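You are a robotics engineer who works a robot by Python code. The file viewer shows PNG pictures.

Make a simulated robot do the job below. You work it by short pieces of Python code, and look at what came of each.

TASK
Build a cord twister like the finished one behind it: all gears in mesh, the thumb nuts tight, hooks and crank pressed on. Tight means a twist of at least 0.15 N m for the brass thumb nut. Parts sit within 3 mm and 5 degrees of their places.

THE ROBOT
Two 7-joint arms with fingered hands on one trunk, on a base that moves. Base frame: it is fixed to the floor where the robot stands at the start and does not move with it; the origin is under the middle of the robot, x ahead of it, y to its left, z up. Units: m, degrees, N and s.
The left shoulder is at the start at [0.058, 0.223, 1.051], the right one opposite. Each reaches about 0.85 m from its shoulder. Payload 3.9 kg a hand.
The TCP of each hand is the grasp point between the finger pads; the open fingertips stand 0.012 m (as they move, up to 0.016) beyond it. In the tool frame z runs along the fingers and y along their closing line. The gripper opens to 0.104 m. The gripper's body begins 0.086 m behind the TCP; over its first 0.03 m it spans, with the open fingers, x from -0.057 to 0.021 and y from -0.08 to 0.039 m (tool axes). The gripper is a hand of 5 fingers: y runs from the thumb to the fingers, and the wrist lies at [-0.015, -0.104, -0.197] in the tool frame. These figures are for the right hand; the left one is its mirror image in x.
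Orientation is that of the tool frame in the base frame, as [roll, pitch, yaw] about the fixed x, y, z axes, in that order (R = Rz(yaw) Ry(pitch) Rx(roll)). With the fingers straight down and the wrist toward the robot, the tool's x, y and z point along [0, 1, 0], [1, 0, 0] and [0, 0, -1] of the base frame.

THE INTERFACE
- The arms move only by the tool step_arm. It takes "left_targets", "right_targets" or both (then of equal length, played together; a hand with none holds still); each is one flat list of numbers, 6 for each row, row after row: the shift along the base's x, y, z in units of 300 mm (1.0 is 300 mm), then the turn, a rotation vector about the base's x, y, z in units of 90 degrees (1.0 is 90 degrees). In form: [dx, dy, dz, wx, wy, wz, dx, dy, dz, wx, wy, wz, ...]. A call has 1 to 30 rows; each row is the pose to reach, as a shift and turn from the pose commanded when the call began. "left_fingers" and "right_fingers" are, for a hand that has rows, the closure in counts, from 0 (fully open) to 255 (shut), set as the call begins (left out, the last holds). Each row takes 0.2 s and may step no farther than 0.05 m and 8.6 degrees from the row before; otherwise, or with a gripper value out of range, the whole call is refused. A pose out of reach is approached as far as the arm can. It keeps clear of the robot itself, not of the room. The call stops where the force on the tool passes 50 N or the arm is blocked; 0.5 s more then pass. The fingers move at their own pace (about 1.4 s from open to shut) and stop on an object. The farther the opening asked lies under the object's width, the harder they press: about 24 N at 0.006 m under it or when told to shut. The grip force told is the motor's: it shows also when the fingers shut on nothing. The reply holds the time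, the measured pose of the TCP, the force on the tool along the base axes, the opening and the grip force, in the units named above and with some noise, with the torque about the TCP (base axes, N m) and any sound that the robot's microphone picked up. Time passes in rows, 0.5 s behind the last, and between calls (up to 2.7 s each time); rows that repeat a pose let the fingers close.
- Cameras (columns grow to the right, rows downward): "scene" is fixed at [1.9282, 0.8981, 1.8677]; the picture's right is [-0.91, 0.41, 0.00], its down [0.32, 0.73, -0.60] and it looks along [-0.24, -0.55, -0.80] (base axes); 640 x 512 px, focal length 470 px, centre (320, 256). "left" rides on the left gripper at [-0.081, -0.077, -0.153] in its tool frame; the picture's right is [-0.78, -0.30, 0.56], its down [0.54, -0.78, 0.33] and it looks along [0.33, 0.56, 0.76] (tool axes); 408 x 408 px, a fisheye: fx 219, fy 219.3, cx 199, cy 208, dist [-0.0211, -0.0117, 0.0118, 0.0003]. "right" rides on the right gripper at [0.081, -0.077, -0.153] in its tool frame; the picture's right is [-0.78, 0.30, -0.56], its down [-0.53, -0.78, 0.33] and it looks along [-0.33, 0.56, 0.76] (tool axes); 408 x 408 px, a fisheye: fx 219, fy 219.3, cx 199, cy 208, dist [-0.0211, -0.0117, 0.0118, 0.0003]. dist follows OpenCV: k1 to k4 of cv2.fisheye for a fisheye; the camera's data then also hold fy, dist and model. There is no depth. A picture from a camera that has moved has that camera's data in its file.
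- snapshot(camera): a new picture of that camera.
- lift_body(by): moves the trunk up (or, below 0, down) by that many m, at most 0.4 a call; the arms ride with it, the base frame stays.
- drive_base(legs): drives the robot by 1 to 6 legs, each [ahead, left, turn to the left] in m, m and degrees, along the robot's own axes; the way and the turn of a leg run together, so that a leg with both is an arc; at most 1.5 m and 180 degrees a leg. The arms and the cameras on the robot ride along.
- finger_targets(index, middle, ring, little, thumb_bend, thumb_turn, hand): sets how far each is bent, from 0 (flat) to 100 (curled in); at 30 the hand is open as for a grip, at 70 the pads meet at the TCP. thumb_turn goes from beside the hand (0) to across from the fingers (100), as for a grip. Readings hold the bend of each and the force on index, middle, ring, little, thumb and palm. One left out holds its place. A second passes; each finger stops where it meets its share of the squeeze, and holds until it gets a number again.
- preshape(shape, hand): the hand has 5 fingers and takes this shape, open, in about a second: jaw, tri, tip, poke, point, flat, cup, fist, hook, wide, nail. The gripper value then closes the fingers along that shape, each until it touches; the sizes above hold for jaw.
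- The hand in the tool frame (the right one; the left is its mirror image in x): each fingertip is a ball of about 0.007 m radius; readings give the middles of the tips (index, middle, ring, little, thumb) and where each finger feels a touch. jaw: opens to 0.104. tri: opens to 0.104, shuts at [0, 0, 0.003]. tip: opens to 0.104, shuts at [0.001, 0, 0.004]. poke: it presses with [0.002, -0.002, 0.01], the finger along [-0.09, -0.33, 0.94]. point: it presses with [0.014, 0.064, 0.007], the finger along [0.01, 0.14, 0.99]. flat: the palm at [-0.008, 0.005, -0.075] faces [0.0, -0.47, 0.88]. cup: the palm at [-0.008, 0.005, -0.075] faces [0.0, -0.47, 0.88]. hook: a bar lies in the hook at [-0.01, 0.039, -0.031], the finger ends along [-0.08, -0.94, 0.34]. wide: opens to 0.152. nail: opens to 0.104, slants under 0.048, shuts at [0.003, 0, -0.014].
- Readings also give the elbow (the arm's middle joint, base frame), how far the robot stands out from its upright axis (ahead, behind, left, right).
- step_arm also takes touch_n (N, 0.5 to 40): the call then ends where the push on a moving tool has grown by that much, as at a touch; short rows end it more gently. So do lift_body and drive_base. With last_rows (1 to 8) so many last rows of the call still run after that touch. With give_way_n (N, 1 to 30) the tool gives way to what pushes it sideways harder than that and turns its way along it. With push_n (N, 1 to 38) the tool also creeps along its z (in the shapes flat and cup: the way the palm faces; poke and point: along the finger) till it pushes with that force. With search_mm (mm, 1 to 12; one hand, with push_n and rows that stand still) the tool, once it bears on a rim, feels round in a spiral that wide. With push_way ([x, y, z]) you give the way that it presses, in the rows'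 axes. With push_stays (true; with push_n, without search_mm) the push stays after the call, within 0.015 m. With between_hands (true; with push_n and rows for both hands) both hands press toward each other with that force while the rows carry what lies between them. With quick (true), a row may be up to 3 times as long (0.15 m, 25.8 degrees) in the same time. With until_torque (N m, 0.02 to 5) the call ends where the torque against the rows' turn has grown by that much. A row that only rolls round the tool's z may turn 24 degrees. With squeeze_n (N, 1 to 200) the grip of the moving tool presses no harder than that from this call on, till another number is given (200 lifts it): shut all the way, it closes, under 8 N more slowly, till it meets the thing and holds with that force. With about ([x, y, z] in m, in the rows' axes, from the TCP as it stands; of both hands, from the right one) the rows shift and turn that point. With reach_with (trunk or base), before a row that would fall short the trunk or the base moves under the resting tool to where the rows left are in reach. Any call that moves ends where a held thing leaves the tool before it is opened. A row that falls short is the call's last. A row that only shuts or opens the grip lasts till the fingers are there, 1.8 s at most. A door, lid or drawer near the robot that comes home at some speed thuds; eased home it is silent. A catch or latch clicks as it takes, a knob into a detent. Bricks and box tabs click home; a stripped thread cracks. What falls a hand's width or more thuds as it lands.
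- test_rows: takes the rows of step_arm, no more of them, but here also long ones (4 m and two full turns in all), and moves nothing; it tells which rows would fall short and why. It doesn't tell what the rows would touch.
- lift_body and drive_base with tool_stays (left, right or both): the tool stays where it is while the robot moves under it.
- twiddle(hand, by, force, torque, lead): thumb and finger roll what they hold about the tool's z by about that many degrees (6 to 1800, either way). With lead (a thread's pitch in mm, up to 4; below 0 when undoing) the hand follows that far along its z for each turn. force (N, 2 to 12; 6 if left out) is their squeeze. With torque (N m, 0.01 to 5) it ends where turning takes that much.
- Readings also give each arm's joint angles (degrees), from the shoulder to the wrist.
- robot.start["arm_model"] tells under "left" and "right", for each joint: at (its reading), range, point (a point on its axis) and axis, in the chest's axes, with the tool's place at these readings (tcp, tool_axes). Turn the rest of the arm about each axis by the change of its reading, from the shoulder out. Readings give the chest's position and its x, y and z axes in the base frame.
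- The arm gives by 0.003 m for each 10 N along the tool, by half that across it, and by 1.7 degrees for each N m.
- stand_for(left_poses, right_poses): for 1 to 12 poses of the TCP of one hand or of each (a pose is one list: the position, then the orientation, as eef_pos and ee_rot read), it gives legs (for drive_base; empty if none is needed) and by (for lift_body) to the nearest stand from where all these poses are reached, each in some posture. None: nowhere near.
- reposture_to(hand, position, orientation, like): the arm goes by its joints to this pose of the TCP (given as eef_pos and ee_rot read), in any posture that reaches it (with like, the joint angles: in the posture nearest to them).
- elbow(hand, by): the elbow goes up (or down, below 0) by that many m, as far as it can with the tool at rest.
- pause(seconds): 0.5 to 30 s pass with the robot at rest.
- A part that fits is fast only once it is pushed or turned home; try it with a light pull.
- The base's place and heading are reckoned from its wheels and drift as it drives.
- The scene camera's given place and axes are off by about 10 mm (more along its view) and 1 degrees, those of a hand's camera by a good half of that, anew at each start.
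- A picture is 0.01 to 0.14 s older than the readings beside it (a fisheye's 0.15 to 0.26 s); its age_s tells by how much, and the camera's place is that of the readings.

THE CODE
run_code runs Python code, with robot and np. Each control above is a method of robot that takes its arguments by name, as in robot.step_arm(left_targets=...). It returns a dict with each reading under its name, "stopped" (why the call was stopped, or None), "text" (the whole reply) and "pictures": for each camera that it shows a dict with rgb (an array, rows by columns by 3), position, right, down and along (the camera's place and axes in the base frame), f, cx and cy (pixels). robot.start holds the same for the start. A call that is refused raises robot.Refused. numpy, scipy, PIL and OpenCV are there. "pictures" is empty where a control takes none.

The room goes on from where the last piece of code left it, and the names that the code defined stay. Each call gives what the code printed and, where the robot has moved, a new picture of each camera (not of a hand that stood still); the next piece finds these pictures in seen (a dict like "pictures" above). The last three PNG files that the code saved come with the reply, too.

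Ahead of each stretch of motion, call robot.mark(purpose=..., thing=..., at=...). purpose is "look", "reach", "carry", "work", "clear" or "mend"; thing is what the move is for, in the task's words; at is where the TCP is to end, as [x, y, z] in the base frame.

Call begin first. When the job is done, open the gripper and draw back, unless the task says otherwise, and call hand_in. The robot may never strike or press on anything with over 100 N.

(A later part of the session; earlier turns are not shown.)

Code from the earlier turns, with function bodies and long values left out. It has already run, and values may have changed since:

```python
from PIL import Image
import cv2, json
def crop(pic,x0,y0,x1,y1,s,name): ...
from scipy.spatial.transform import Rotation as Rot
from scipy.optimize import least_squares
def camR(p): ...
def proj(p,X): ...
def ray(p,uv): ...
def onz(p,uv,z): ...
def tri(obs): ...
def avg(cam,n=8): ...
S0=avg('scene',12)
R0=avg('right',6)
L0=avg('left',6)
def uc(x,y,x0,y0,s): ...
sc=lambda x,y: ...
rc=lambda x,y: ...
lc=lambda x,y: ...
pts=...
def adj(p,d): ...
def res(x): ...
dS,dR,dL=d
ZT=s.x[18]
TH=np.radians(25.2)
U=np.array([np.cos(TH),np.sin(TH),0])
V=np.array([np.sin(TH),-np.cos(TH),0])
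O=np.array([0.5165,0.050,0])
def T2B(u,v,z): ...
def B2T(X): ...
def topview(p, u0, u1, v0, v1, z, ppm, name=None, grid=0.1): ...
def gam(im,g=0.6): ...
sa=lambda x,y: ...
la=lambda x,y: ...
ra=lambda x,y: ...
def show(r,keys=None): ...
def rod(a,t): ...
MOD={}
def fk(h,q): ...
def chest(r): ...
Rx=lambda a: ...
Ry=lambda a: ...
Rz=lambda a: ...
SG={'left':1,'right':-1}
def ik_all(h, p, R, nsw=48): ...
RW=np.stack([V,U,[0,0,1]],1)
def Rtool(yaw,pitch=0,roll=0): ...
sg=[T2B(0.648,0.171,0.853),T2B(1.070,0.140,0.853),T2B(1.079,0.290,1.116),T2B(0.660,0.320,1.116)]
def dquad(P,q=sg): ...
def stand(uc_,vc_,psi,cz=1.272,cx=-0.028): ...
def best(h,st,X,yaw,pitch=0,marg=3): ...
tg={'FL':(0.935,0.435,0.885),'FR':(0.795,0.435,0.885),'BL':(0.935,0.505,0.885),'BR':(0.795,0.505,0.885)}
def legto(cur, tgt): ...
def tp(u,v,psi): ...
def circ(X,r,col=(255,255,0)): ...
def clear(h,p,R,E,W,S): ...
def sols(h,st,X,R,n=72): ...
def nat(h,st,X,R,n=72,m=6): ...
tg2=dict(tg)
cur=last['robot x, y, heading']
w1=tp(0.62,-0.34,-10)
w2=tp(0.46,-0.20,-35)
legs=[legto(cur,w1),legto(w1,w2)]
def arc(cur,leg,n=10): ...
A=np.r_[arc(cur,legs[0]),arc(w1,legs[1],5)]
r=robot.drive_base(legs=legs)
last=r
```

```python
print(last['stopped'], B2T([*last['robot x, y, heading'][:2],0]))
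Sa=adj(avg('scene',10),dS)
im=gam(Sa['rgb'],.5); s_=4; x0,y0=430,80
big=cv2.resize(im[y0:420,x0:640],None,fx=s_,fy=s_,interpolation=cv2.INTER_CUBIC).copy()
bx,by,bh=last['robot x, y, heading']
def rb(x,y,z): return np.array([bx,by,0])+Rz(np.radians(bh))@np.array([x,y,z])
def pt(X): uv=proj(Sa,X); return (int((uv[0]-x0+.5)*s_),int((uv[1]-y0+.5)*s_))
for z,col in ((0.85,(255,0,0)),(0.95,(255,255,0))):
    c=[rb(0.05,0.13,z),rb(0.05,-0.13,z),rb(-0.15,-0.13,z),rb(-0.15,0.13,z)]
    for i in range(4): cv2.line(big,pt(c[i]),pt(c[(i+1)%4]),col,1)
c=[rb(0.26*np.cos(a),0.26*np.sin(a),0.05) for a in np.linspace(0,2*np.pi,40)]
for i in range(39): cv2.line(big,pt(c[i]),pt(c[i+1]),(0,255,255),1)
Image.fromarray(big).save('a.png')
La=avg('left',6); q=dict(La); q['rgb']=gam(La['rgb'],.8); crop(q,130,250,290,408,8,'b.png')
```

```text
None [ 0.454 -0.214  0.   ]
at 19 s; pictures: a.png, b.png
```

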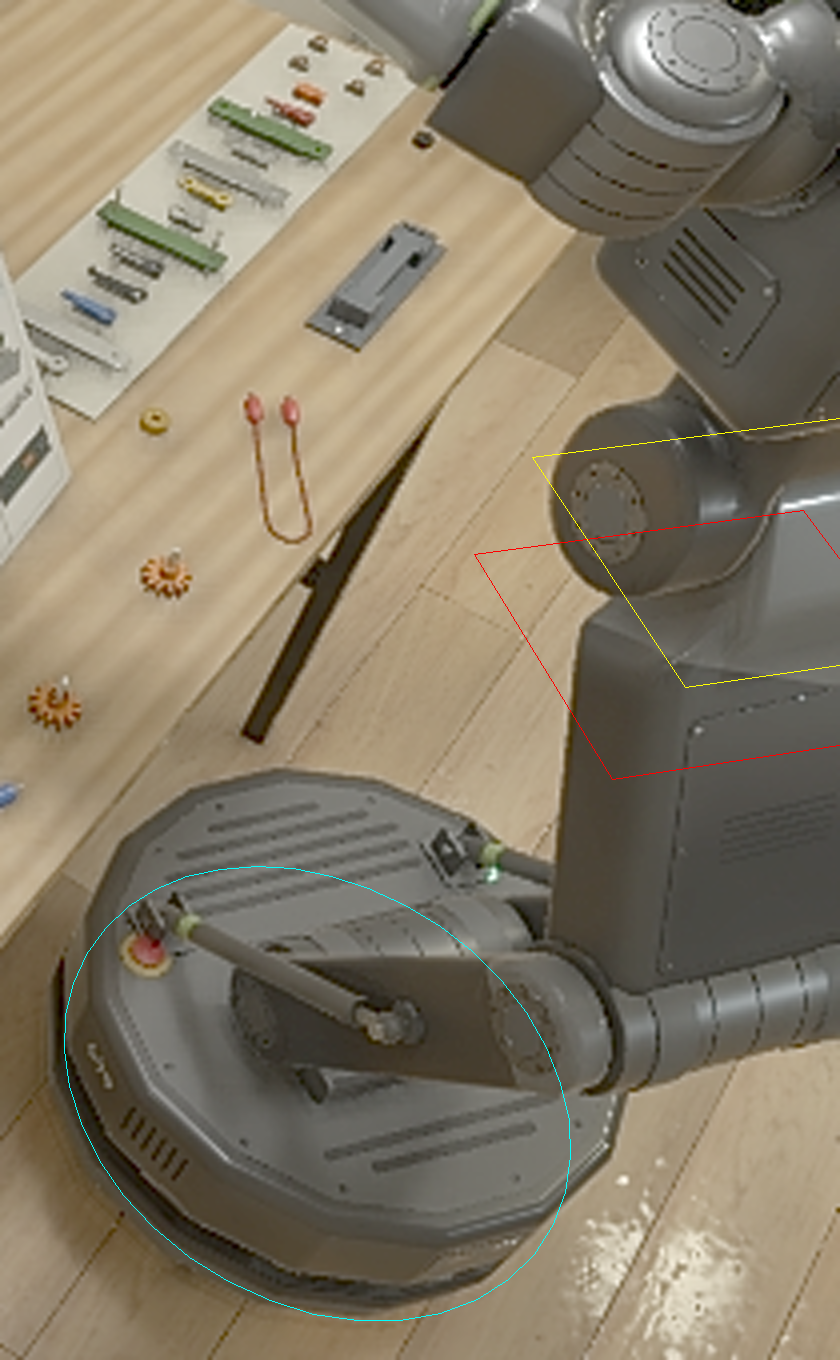

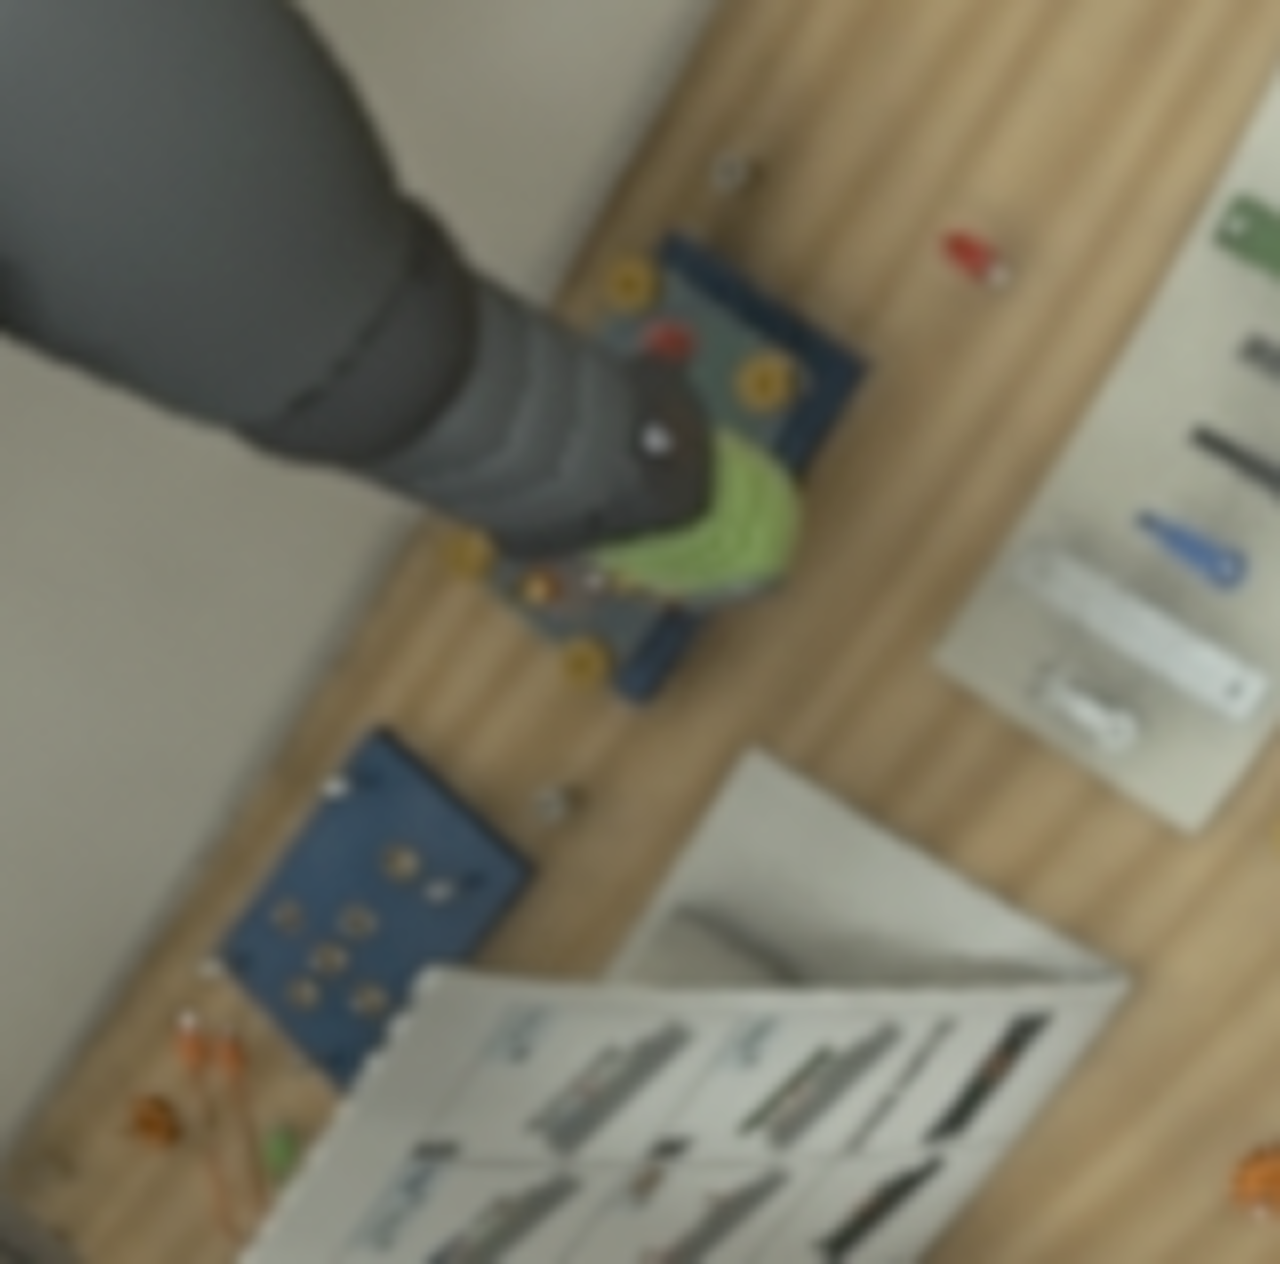

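```python
from scipy.spatial.transform import Slerp
for i in range(3):
    p=robot.snapshot(camera='left')['pictures']['left']; print(p['position'],p['along'],p['age_s'])
def pose(r,h='left'): return np.array(r[h+'_eef_pos']),Rot.from_euler('xyz',r[h+'_ee_rot'],degrees=True).as_matrix()
def yawof(R): y=RW.T@R[:,1]; return np.degrees(np.arctan2(y[1],y[0]))
def rowsfrom(p0,R0_,poses):
    out=[]
    for p,R in poses: out+=list((p-p0)/0.3)+list(Rot.from_matrix(R@R0_.T).as_rotvec()/(np.pi/2))
    return [float(x) for x in out]
def path(p0,R0_,wps,step=0.04,rstep=7.5,blend=0.03,ease=True):
    # wps: list of (p,R); a rounded polyline, sampled with easing at both ends
    P=[p0]+[w[0] for w in wps]; Rs=[R0_]+[w[1] for w in wps]
    L=[max(np.linalg.norm(P[i+1]-P[i])/step,np.degrees(Rot.from_matrix(Rs[i+1]@Rs[i].T).magnitude())/rstep,1e-3) for i in range(len(wps))]
    s=np.r_[0,np.cumsum(L)]; sl=Slerp(s,Rot.from_matrix(np.array(Rs))); P=np.array(P); tot=s[-1]
    if ease and tot>1.5:
        n=int(np.ceil(tot+1)); w=np.ones(n); w[0]=0.55; w[-1]=0.45; ts=np.cumsum(w)/w.sum()*tot
    else: n=int(np.ceil(tot)); ts=np.arange(1,n+1)/n*tot
    f=lambda t:np.array([np.interp(t,s,P[:,k]) for k in range(3)])
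    out=[]
    for t in ts:
        t=min(t,tot); b=min(blend/step,t,tot-t)
        out.append((np.mean([f(t+d*b) for d in (-1,-.5,0,.5,1)],0),sl(t).as_matrix()))
    return out
def state(r,h='left'):
    p,R=pose(r,h); cp,cR=chest(r); E=np.array(r[h+'_elbow']); W=p+R@np.array([SG[h]*0.015,-0.1045,-0.197]); S=cp+cR@np.array([0.0378,SG[h]*0.223,0])
    c=clear(h,p,R,E,W,S)
    print('t',r['t'],'stopped',r['stopped'],'| tcp',B2T(p),'yaw %.1f tilt %.2f'%(yawof(R),np.degrees(np.arccos(-R[2,2]))),'elbow',np.round(B2T(E),3),'q',r[h+'_joint angles'],'clear sign %.0f wall %.0f'%(c[0]*1e3,c[1]*1e3),'chest z',cp[2])
    print('   F(u,v,z)',np.round([np.array(r[h+'_wrist_force'])@a for a in (U,V,np.array([0,0,1]))],1),'M',r[h+'_moment'],'open',r[h+'_opening'],'grip',r[h+'_grasp_force'],'ff',r[h+'_finger forces'],'bend',r[h+'_bend'])
    extra=[l for l in r['text'].split('\n') if not l.startswith(('t:','left_','right_','trunk travel','robot x','stands out','chest '))]
    ex2=[l for l in r['text'].split('\n') if l.startswith(h+'_') and l.split(':')[0][len(h)+1:] not in ('eef_pos','ee_rot','wrist_force','moment','opening','grasp_force','shape','bend','finger forces','fingertips','joint angles','elbow')]
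    if extra or ex2: print('   ',extra+ex2)
state(last)
p0,R0_=pose(last)
print(robot.test_rows(left_targets=[0,-0.5/0.3,0,0,0,0])['text'])
wp=[(T2B(0.42,0.43,1.10),Rtool(-5)),(T2B(0.45,0.49,0.96),Rtool(15))]
ps=path(p0,R0_,wp); print(len(ps))
print(robot.test_rows(left_targets=rowsfrom(p0,R0_,ps))['text'])
```

```text
[0.8435 0.055  1.5189] [ 0.1852 -0.6181 -0.764 ] 0.177
[0.8435 0.055  1.5189] [ 0.1852 -0.6181 -0.764 ] 0.177
[0.8435 0.055  1.5189] [ 0.1852 -0.6181 -0.764 ] 0.177
t 18.8 stopped None | tcp [0.3109 0.2451 1.3656] yaw -39.8 tilt 0.40 elbow [0.599 0.253 1.355] q [105.5, 37.6, -52.6, 99.2, 75.7, -115.5, 52.8] clear sign 192 wall 242 chest z 1.2729
   F(u,v,z) [ 0.  -0.1 -0.5] M [-0.01, -0.02, 0.01] open 0.1037 grip 0.1 ff [0.0, 0.0, 0.1, 0.0, 0.0, 0.0] bend [30.0, 30.0, 30.0, 30.0, 30.0, 97.0]
    ['cut short: leg 1']
left hand would fall short: row 1 (row 1: the arm is stretched; short by 0.263 m and 0.0 degrees; no clear posture reaches the last pose from here; it does with the base 0.45 m ahead and 0.0 to the left; with reach_with the robot looks for a place from which the rows are in reach)
left fingertips at the last pose, as now bent (base frame): [[0.884, -0.592, 1.364], [0.9, -0.597, 1.363], [0.916, -0.602, 1.367], [0.931, -0.603, 1.386], [0.919, -0.48, 1.366]]
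14
every row is in reach
left fingertips at the last pose, as now bent (base frame): [[1.167, -0.248, 0.959], [1.181, -0.238, 0.958], [1.194, -0.227, 0.962], [1.204, -0.215, 0.981], [1.096, -0.154, 0.96]]
at 19 s; pictures: scene
```

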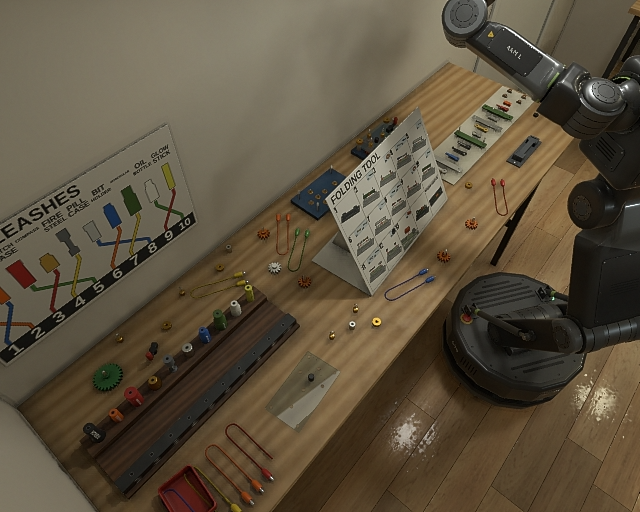

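```python
LOG={}
def grab(name,n=6):
    p=avg('left',n); p['tcp'],p['R']=pose(last); p['tips']=np.array(last['left_fingertips']); p['base']=last['robot x, y, heading']; p['stand']=STAND; LOG[name]=p; return p
STAND=1
grab('a0')
a=robot.snapshot(camera='left')['pictures']['left']['rgb'].astype(float); b=robot.snapshot(camera='left')['pictures']['left']['rgb'].astype(float); print('noise',(a-b).std())
def fing(op): return int(round(np.clip(255*(1-op/0.104),0,255)))
def go(wps,op=None,hold=0,test=True,**kw):
    global last
    pk={k:kw.pop(k) for k in ('step','rstep','blend','ease') if k in kw}
    p0,R0_=pose(last); ps=path(p0,R0_,wps,**pk); ps+= [ps[-1]]*hold
    rows=rowsfrom(p0,R0_,ps); assert len(ps)<=30,len(ps)
    if test:
        t=robot.test_rows(left_targets=rows)['text']
        if 'every row is in reach' not in t: print(t); raise RuntimeError('not in reach')
    if op is not None: kw['left_fingers']=fing(op)
    last=robot.step_arm(left_targets=rows,**kw); state(last); return last
robot.mark(purpose='reach',thing='spacer beside the finished twister',at=list(T2B(0.45,0.505,0.87)))
last=robot.preshape(shape='tri',hand='left'); print(last['left_fingertips'],last['left_bend'])
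go([(T2B(0.43,0.41,1.07),Rtool(-5))],op=0.045)
print(last['left_fingertips'])
p=grab('a1'); print(p['R'].T@(p['position']-p['tcp']),p['R'].T@camR(p))
crop(p,0,0,408,408,3,'a.png')
```

```text
noise 1.42153977011051
[[-0.0082, 0.0578, 0.0026], [0.0084, 0.0589, 0.0038], [0.026, -0.0077, -0.0507], [0.037, -0.0096, -0.0549], [-0.0002, -0.0582, 0.0012]] [31.0, 30.0, 92.0, 92.0, 30.0, 97.0]
t 23.0 stopped None | tcp [0.4298 0.4088 1.0712] yaw -4.9 tilt 0.30 elbow [0.746 0.234 1.255] q [83.1, 66.8, -81.5, 107.6, 52.2, -83.7, 76.5] clear sign 97 wall 104 chest z 1.2701
   F(u,v,z) [-0.1  1.8  0.2] M [0.0, 0.0, -0.04] open 0.0454 grip 0.0 ff [0.0, 0.0, 0.0, 0.0, 0.0, 0.1] bend [52.0, 52.0, 95.0, 96.0, 51.0, 100.0]
    ["left joints allow a turn about the tool's z of: [210.0, -130.0]"]
[[-0.009, 0.0299, 0.0045], [0.0081, 0.03, 0.0039], [0.024, -0.0069, -0.0551], [0.037, -0.0082, -0.0621], [-0.0002, -0.0309, 0.0025]]
[-0.0803 -0.0783 -0.151 ] [[-0.7743  0.5381  0.3335]
 [-0.2972 -0.7741  0.5589]
 [ 0.5588  0.3337  0.7592]]
at 23 s; pictures: scene, left, a.png
```

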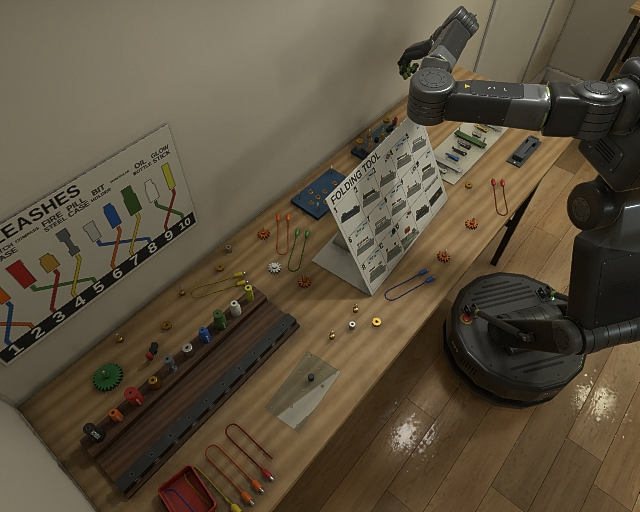

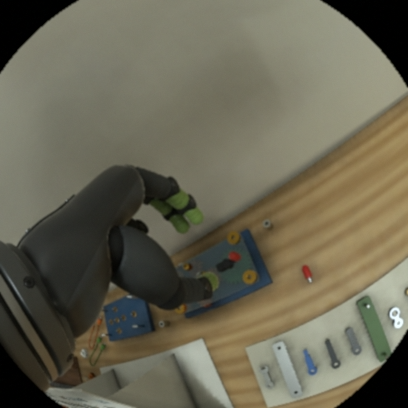

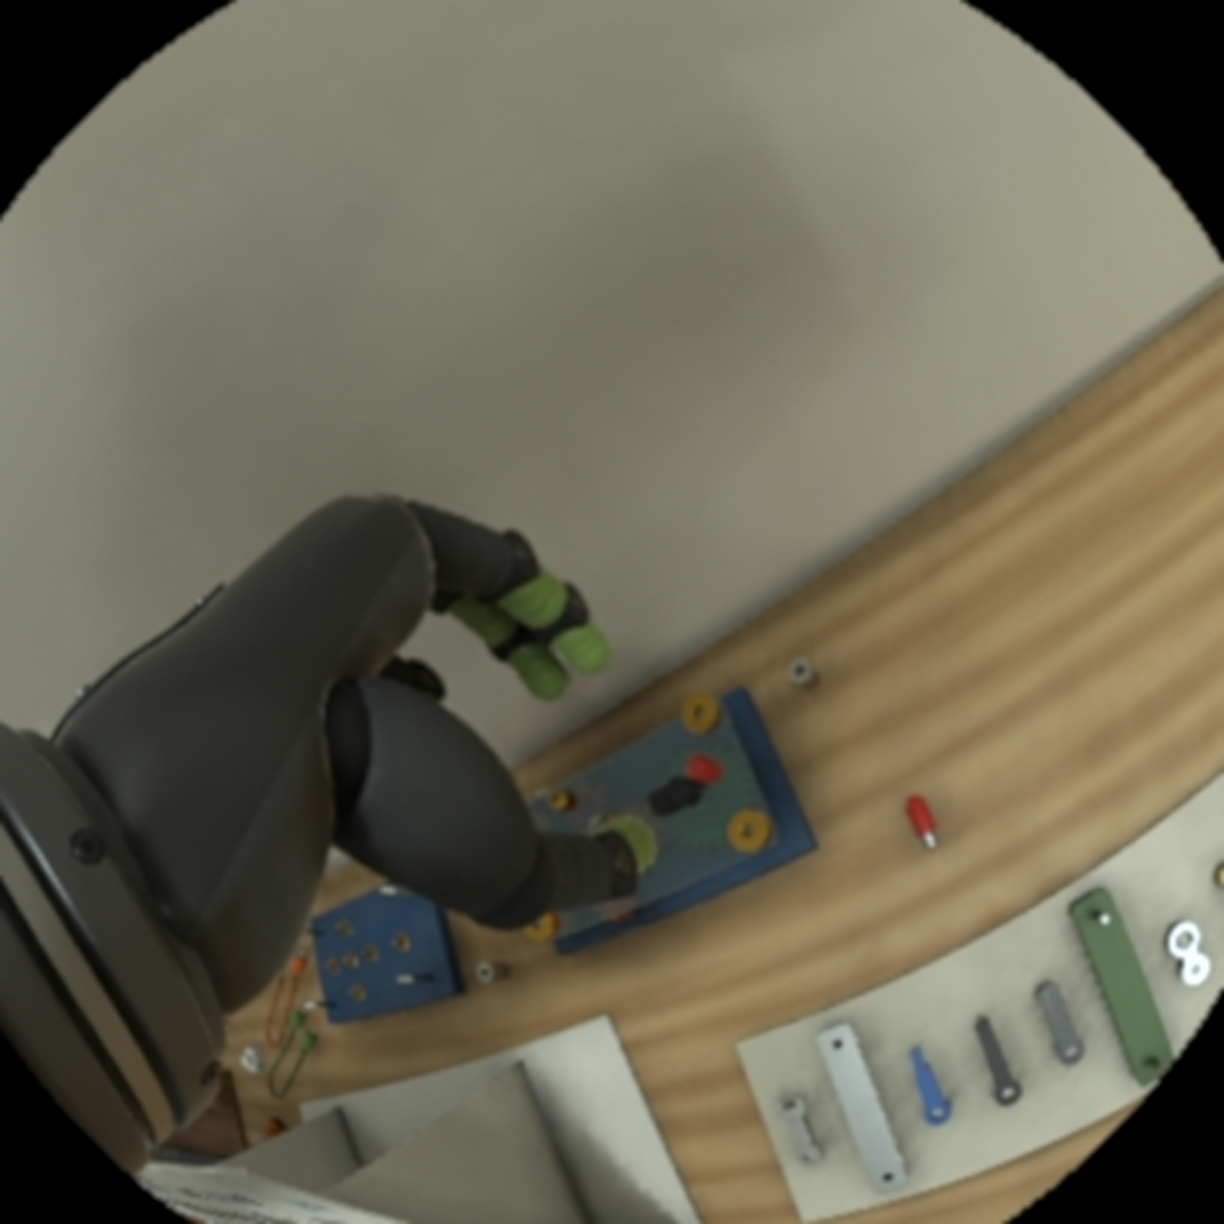

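```python
def sharp(p,sig=1.2,amt=1.0):
    f=p.get('rgbf',p['rgb']).astype(np.float32); b=cv2.GaussianBlur(f,(0,0),sig); return np.clip(f+amt*(f-b),0,255)
def view(p,x0,y0,x1,y1,s,name=None,g=0.75,amt=1.0,marks=(),lines=(),grid=False):
    f=sharp(p,1.2,amt)[y0:y1,x0:x1]; f=cv2.resize(f,None,fx=s,fy=s,interpolation=cv2.INTER_CUBIC); f=np.clip(f,0,255)
    im=(255*(f/255)**g).astype(np.uint8).copy()
    T=lambda uv:((np.asarray(uv)-[x0,y0]+.5)*s-.5)
    for m in marks:
        c=T(m); cv2.drawMarker(im,(int(round(c[0])),int(round(c[1]))),(255,0,255),cv2.MARKER_CROSS,9,1)
    for l in lines:
        col=(0,255,255)
        if isinstance(l,tuple): l,col=l
        cv2.polylines(im,[np.round(T(l)*16).astype(np.int32)],False,col,1,cv2.LINE_AA,4)
    if grid:
        for x in range((x0//10+1)*10,x1,10): c=T((x,y0)); cv2.line(im,(int(c[0]),0),(int(c[0]),8),(255,255,0),1); cv2.putText(im,str(x),(int(c[0])-12,20),0,0.4,(255,255,0),1)
        for y in range((y0//10+1)*10,y1,10): c=T((x0,y)); cv2.line(im,(0,int(c[1])),(8,int(c[1])),(255,255,0),1); cv2.putText(im,str(y),(10,int(c[1])+4),0,0.4,(255,255,0),1)
    if name: Image.fromarray(im).save(name)
    return im
for k in ('a0','a1'):
    p=LOG[k]; print(p['R'].T@(p['position']-p['tcp']),Rot.from_matrix(p['R'].T@camR(p)).as_rotvec(degrees=True))
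p=LOG['a1']
mk=[T2B(0.583,0.3185,0.852),T2B(0.66,0.32,1.1155),T2B(0.45,0.5,0.852),T2B(0.73,0.41,0.852)]
view(p,165,205,295,335,10,'a.png',marks=[proj(p,m) for m in mk])
view(p,70,280,200,390,10,'b.png',marks=[proj(p,m) for m in mk])
```

```text
[-0.0806 -0.0776 -0.1528] [ -38.7096  -38.5849 -143.6176]
[-0.0803 -0.0783 -0.151 ] [ -38.6742  -38.6908 -143.3664]
at 23 s; pictures: a.png, b.png
```

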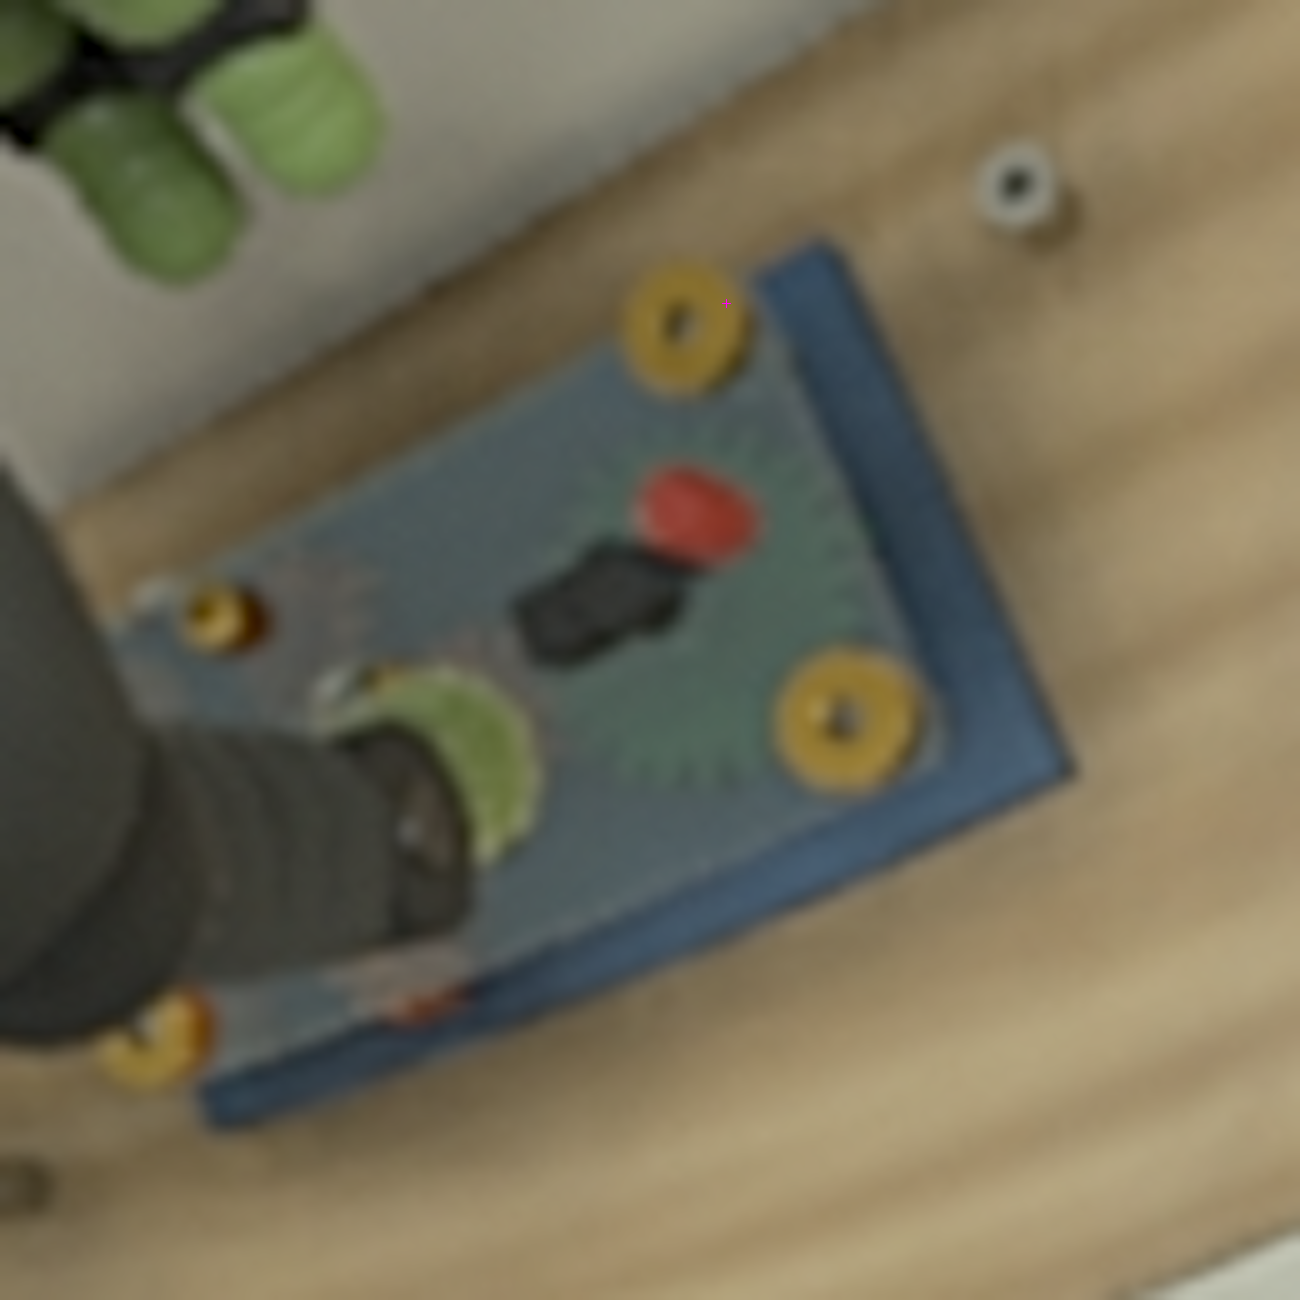

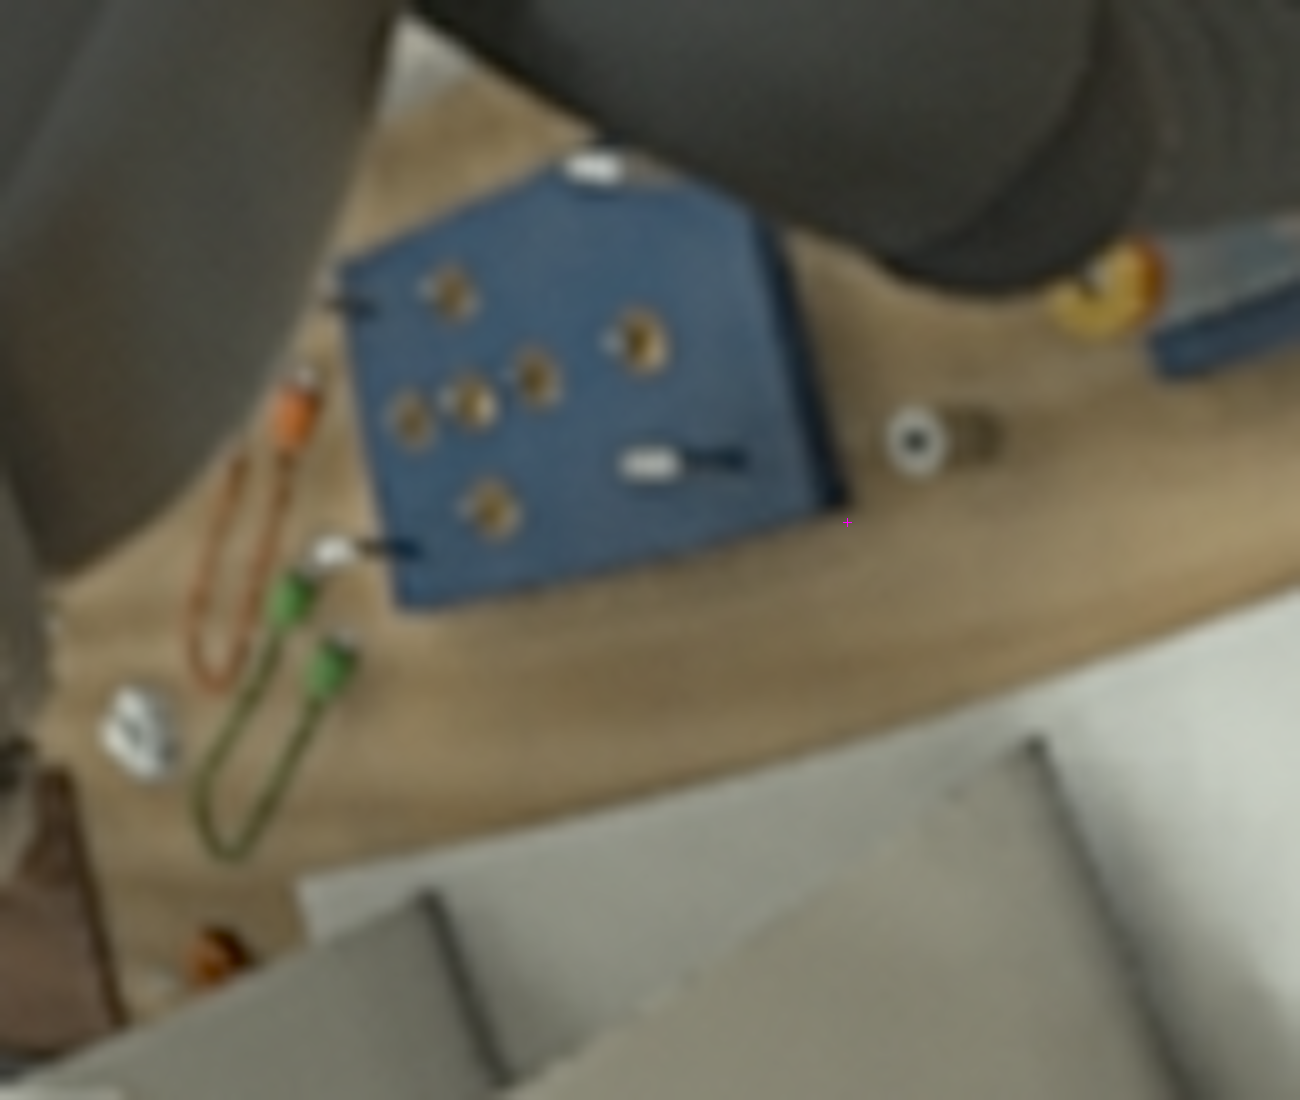

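```python
def rel(p,r): 
    t,R=pose(r); return R.T@(p['position']-t),Rot.from_matrix(R.T@camR(p)).as_rotvec(degrees=True)
print(rel(robot.start['pictures']['left'],robot.start))
print(rel(last['pictures']['left'],last), last['pictures']['left']['position'])
print(rel(seen['left'],last), seen['left']['position'])
p=robot.snapshot(camera='left')['pictures']['left']; print(rel(p,last),p['position'], LOG['a1']['position'])
view(LOG['a1'],180,300,408,408,6,'a.png',grid=True)
view(LOG['a0'],140,255,290,408,8,'b.png',grid=True)
view(LOG['a0'],250,140,408,360,6,'c.png',grid=True)
```

```text
(array([-0.0827, -0.0752, -0.1536]), array([ -38.7538,  -38.3928, -143.5148]))
Traceback (most recent call last):
  File "code21", line 5, in <module>
    print(rel(last['pictures']['left'],last), last['pictures']['left']['position'])
              ~~~~~~~~~~~~~~~~^^^^^^^^
KeyError: 'left'
at 23 s; pictures: none, as the robot has not moved
```

```python
print(last['pictures'].keys(), seen.keys())
print(rel(seen['left'],last), seen['left']['position'])
p=robot.snapshot(camera='left')['pictures']['left']; print(rel(p,last),p['position'], LOG['a1']['position'])
view(LOG['a1'],180,300,408,408,6,'a.png',grid=True)
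view(LOG['a0'],140,255,290,408,8,'b.png',grid=True)
view(LOG['a0'],250,140,408,360,6,'c.png',grid=True)
```

```text
dict_keys([]) dict_keys(['scene', 'right', 'left'])
(array([-0.0803, -0.0783, -0.151 ]), array([ -38.6742,  -38.6908, -143.3664])) [ 0.9773 -0.0921  1.2226]
(array([-0.0803, -0.0783, -0.151 ]), array([ -38.6742,  -38.6908, -143.3664])) [ 0.9773 -0.0921  1.2226] [ 0.9773 -0.0921  1.2226]
at 23 s; pictures: a.png, b.png, c.png
```

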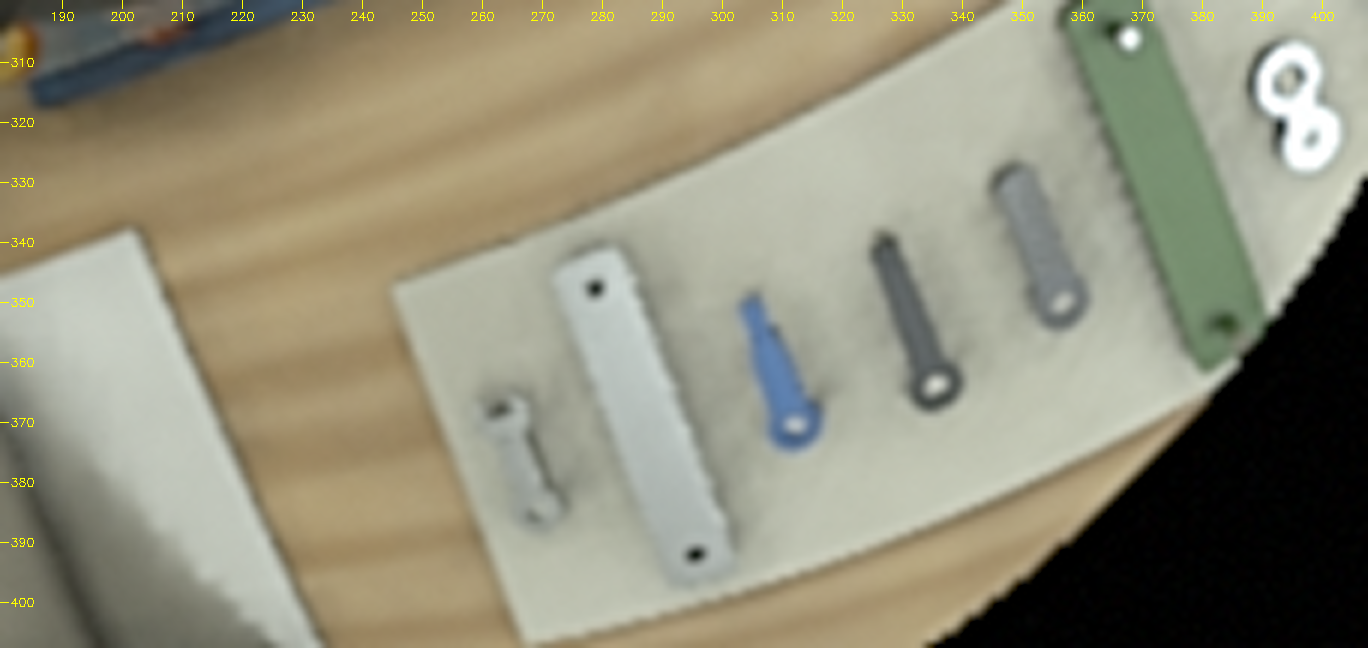

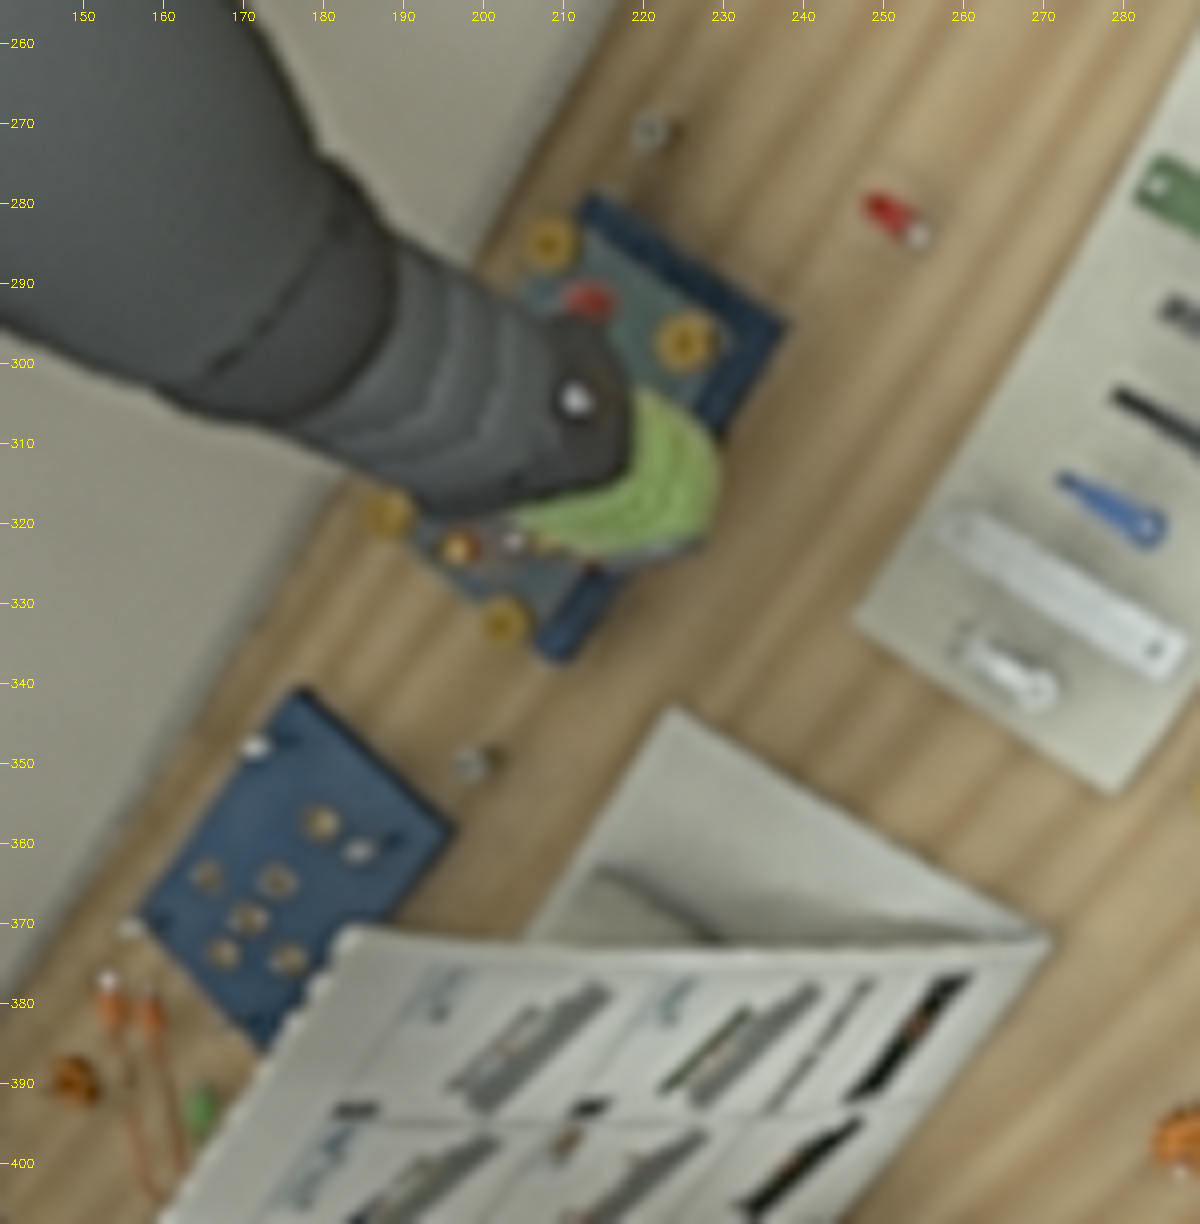

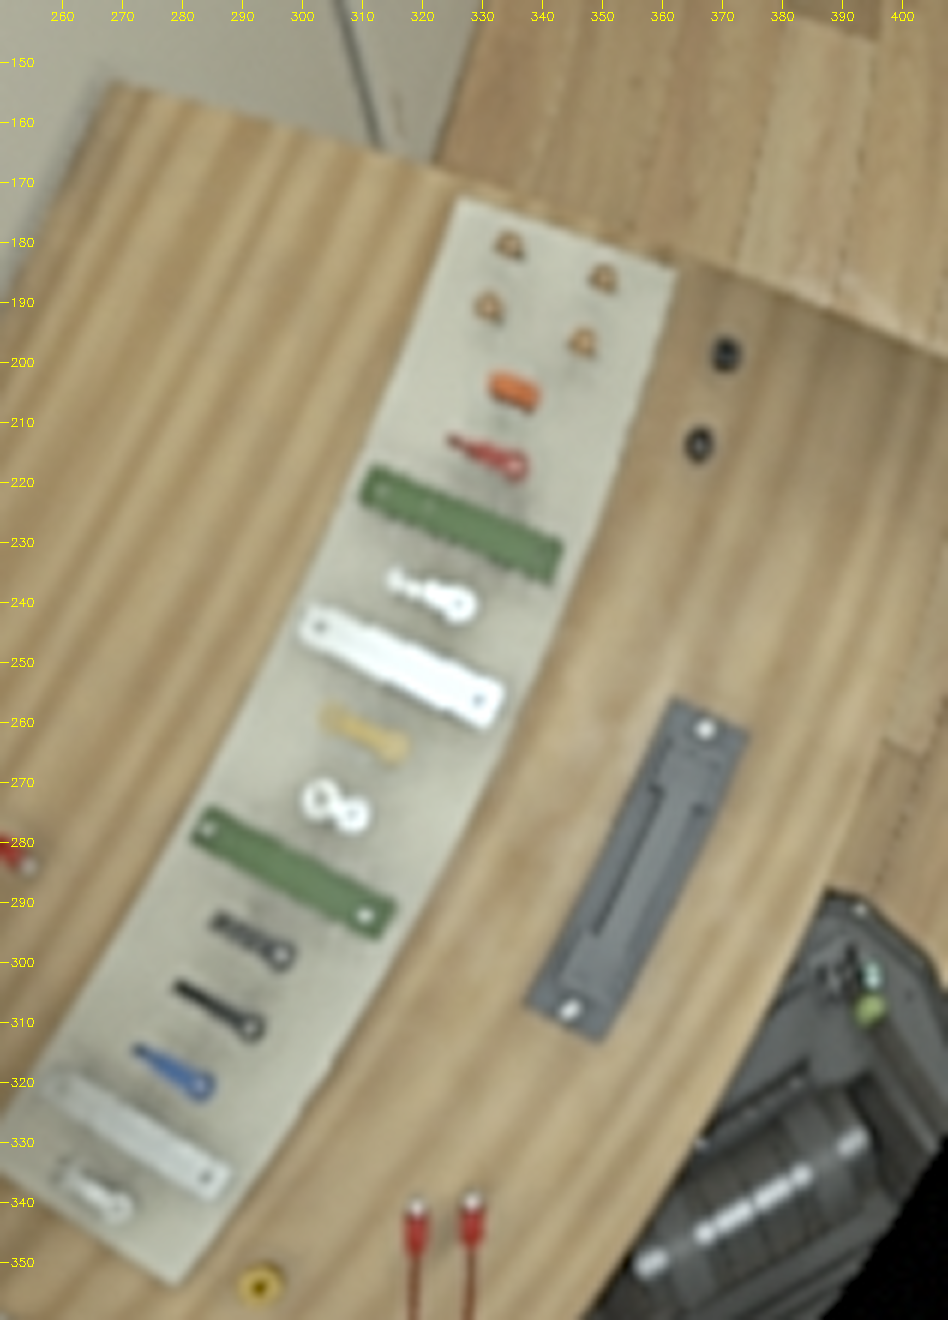

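```python
O0,U0,V0,TH0=O.copy(),U.copy(),V.copy(),TH
for nm,p in (('S0',S0),('R0',R0),('L0',L0)): p['stand']=0; p['cam']={'S':0,'R':1,'L':2}[nm[0]]; LOG[nm]=p
OBS=[]
def ob(pic,view_,**kw):
    for k,xy in kw.items(): OBS.append((pic,k,np.array(uc(*xy,*view_)) if view_ else np.array(xy,float)))
nm={id(S0):'S0',id(R0):'R0',id(L0):'L0'}
for k,o in pts.items():
    if k.startswith('gear'): continue
    for p,uv in o: OBS.append((nm[id(p)],k,np.array(uv)))
ob('a1',(165,205,10),sp1=(1016,185),fnBR=(682,323),fnFR=(843,719))
ob('a1',(70,280,10),bG=(640,343),bR=(535,378),bS=(472,403),bL=(413,421),bB=(452,294),bF=(492,512),sp2=(915,440),sbL=(298,882))
ob('a1',(180,300,6),mat4=(392,288),sbR=(133,228),lin1=(596,288),lin2=(696,554))
ob('a0',(140,255,8),sp1=(650,131),sp2=(471,766),fnBR=(548,245),fnFR=(684,343),fnBL=(388,516),bG=(322,823),bR=(278,882),bS=(248,918),bL=(223,953),bB=(207,876),bF=(289,961),mat4=(852,617),mat3=(1115,795),sbR=(673,706),signtop1=(345,927),signbot1=(1050,940),lin2=(1155,650))
ob('a0',(250,140,6),corner2=(110,80),mat2=(458,198),mat1=(678,268),blk1=(726,354),blk2=(699,445),nut=(260,1285))
ob('S0',(280,100,9),bG=(492,749),bR=(402,821),bS=(342,872),bL=(279,924),bB=(274,827),fnBL=(716,370),fnBR=(957,180))
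ob('S0',(80,210,4),sbL=(929,203))
FLAT={'corner':0,'corner2':0,'mat1':0.0005,'mat2':0.0005,'mat3':0.0005,'mat4':0.0005}
def standT(p,s3):
    # odometry frame -> start frame, turning about the robot's place
    if p['stand']==0: return p
    c=np.r_[SB[p['stand']][:2],0]; Rr=Rz(s3[2]); q=dict(p)
    q['position']=c+Rr@(p['position']-c)+np.r_[s3[:2],0]
    for k in ('right','down','along'): q[k]=Rr@p[k]
    return q
SB={1:LOG['a0']['base']}
BA={'d':np.array([dS,dR,dL]),'st':{1:np.array([0,0,np.radians(5)])},'X':{},'zt':ZT}
def campic(name):
    p=LOG[name]; return standT(adj(p,BA['d'][p.get('cam',2)]),BA['st'].get(p['stand']))
def runBA(verbose=True,extra=None):
    cnt={}
    for pic,k,uv in OBS: cnt.setdefault(k,[]).append((pic,uv))
    ks=[k for k in cnt if len(cnt[k])>1]; sts=sorted({LOG[o[0]]['stand'] for o in OBS}-{0})
    for k in ks:
        if k not in BA['X']: BA['X'][k]=tri([(campic(pic),uv) for pic,uv in cnt[k]])[0]
    pics=sorted({o[0] for o in OBS}); idx={k:i for i,k in enumerate(ks)}
    G={pic:[(idx[k],uv) for q,k,uv in OBS if q==pic and k in idx] for pic in pics}
    G={k:(np.array([g[0] for g in v]),np.array([g[1] for g in v])) for k,v in G.items() if v}
    def unpack(x):
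        BA['d']=x[:18].reshape(3,6); BA['zt']=x[18]
        for i,s in enumerate(sts): BA['st'][s]=x[19+3*i:22+3*i]
        X=x[19+3*len(sts):].reshape(-1,3)
        for k in ks: BA['X'][k]=X[idx[k]]
        return X
    def res(x):
        X=unpack(x); out=[]
        for pic,(ii,uv) in G.items(): out.append(((proj(campic(pic),X[ii])-uv)/(0.5 if LOG[pic]['stand']==0 else 0.25)).ravel())
        out.append([(BA['X'][k][2]-BA['zt']-dz)/0.001 for k,dz in FLAT.items()])
        out.append(BA['d'][0]/np.array([.008,.008,.015,.012,.012,.012]))
        for i in (1,2): out.append(BA['d'][i]/np.array([.004,.004,.006,.007,.007,.007]))
        if extra: out.append(extra())
        return np.concatenate(out)
    x0=np.r_[BA['d'].ravel(),BA['zt'],np.concatenate([BA['st'][s] for s in sts]),np.concatenate([BA['X'][k] for k in ks])]
    s=least_squares(res,x0,loss='soft_l1',f_scale=1.5,x_scale=0.001); X=unpack(s.x.copy())
    cov=np.linalg.pinv(s.jac.T@s.jac); sd=np.sqrt(np.diag(cov))
    print('cost %.1f n %d zt %.4f+-%.4f'%(s.cost,len(s.fun),BA['zt'],sd[18])); print('dL',BA['d'][2],'sd',sd[12:18]); print({s_:np.r_[v[:2],np.degrees(v[2])] for s_,v in BA['st'].items()})
    for pic,(ii,uv) in G.items():
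        e=proj(campic(pic),X[ii])-uv; bad={ks[i]:np.round(x,1) for i,x in zip(ii,e) if np.abs(x).max()>0.7}
        if verbose or bad: print(pic,'rms %.2f'%np.sqrt((e**2).mean()),bad)
    return ks
def tab(X): X=np.asarray(X); return np.array([(X-O0)@U0,(X-O0)@V0,X[...,2]]).T
ks=runBA()
for k in ks: print(k,tab(BA['X'][k]))
```

```text
cost 22.1 n 178 zt 0.8543+-0.0045
dL [ 0.0027  0.0003  0.0034  0.0019 -0.0029 -0.0085] sd [0.0027 0.0024 0.0032 0.0025 0.0028 0.0033]
{1: array([ 0.0199, -0.0112,  4.5634])}
L0 rms 0.35 {'mat1': array([0.3, 0.8])}
R0 rms 0.15 {}
S0 rms 0.22 {}
a0 rms 0.16 {}
a1 rms 0.08 {}
corner [ 0.0006 -0.0004  0.8537]
corner2 [0.002  0.5536 0.8539]
mat1 [0.0152 0.1864 0.8559]
mat2 [0.016  0.3178 0.8548]
mat3 [0.5844 0.1875 0.8543]
nut [0.5594 0.1508 0.8586]
blk1 [0.0506 0.1465 0.858 ]
blk2 [0.1014 0.1465 0.8576]
signtop1 [0.6604 0.3207 1.1159]
signbot1 [0.6488 0.1707 0.8574]
signtop2 [1.0807 0.289  1.118 ]
sp1 [0.4556 0.4958 0.8775]
fnBR [0.513  0.497  0.8996]
fnFR [0.5129 0.4231 0.9039]
bG [0.8259 0.4601 0.8664]
bR [0.8716 0.4615 0.8661]
bS [0.9021 0.4618 0.8663]
bL [0.9327 0.4627 0.8658]
bB [0.9014 0.4928 0.8666]
bF [0.9028 0.4309 0.8665]
sp2 [0.7431 0.4152 0.8671]
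sbL [1.082  0.3311 0.8518]
mat4 [0.5834 0.3169 0.8552]
sbR [0.6651 0.3612 0.8499]
lin2 [0.5239 0.2075 0.8657]
fnBL [0.6562 0.4987 0.9   ]
at 23 s; pictures: none, as the robot has not moved
```

```python
def setframe(stand_):
    global O,U,V,TH,RW,sg
    s3=BA['st'][stand_]; c=np.r_[SB[stand_][:2],0]; Rr=Rz(s3[2])
    O=Rr.T@(O0-c-np.r_[s3[:2],0])+c; U=Rr.T@U0; V=Rr.T@V0; TH=TH0-s3[2]; RW=np.stack([V,U,[0,0,1]],1)
    sg[:]=[T2B(0.649,0.171,0.853),T2B(1.071,0.140,0.853),T2B(1.081,0.289,1.119),T2B(0.660,0.321,1.119)]
setframe(1); state(last)
print('crank handle',tab(tri([(campic('a1'),uc(690,512,165,205,10)),(campic('a0'),uc(585,299,140,255,8))])[0]))
RD_=[]  # pairs of readings and camera poses
def logrel():
    for h in ('left','right'):
        p=robot.snapshot(camera=h)['pictures'][h]; t,R=pose(last,h); RD_.append((h,p['position'],camR(p),t,R))
logrel()
go([(T2B(0.452,0.487,0.97),Rtool(12)),(T2B(0.4556,0.494,0.925),Rtool(15))],op=0.04); logrel()
p=grab('a2'); print(rel(p,last)); print([ (x[1],x[3]) for x in RD_ if x[0]=='right'])
view(p,0,100,408,408,3,'a.png')
view(p,150,200,280,330,10,'b.png',marks=[proj(campic('a2'),BA['X'][k]) for k in ('sp1','fnBR','fnFR')])
```

```text
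t 23.0 stopped None | tcp [0.4927 0.4274 1.0712] yaw -0.3 tilt 0.30 elbow [0.794 0.228 1.255] q [83.1, 66.8, -81.5, 107.6, 52.2, -83.7, 76.5] clear sign 96 wall 87 chest z 1.2701
   F(u,v,z) [0.1 1.8 0.2] M [0.0, 0.0, -0.04] open 0.0454 grip 0.0 ff [0.0, 0.0, 0.0, 0.0, 0.0, 0.1] bend [52.0, 52.0, 95.0, 96.0, 51.0, 100.0]
    ["left joints allow a turn about the tool's z of: [210.0, -130.0]"]
crank handle [0.5119 0.4534 0.9366]
t 24.6 stopped None | tcp [0.457  0.4941 0.9248] yaw 15.0 tilt 0.14 elbow [0.705 0.255 1.199] q [71.1, 48.9, -87.5, 79.4, 41.3, -74.0, 92.1] clear sign 26 wall 20 chest z 1.2724
   F(u,v,z) [-0.4  0.4 -0.5] M [0.0, 0.01, -0.01] open 0.0397 grip 0.0 ff [0.0, 0.0, 0.0, 0.0, 0.0, 0.0] bend [55.0, 55.0, 95.0, 96.0, 55.0, 100.0]
    ["left joints allow a turn about the tool's z of: [120.0, -70.0]"]
(array([-0.0803, -0.0786, -0.1521]), array([ -38.6771,  -38.6822, -143.6398]))
[(array([0.6411, 0.0355, 1.4692]), array([ 0.5417, -0.0181,  1.3151])), (array([0.6411, 0.036 , 1.4694]), array([ 0.5417, -0.0178,  1.3154]))]
at 25 s; pictures: scene, left, a.png, b.png
```

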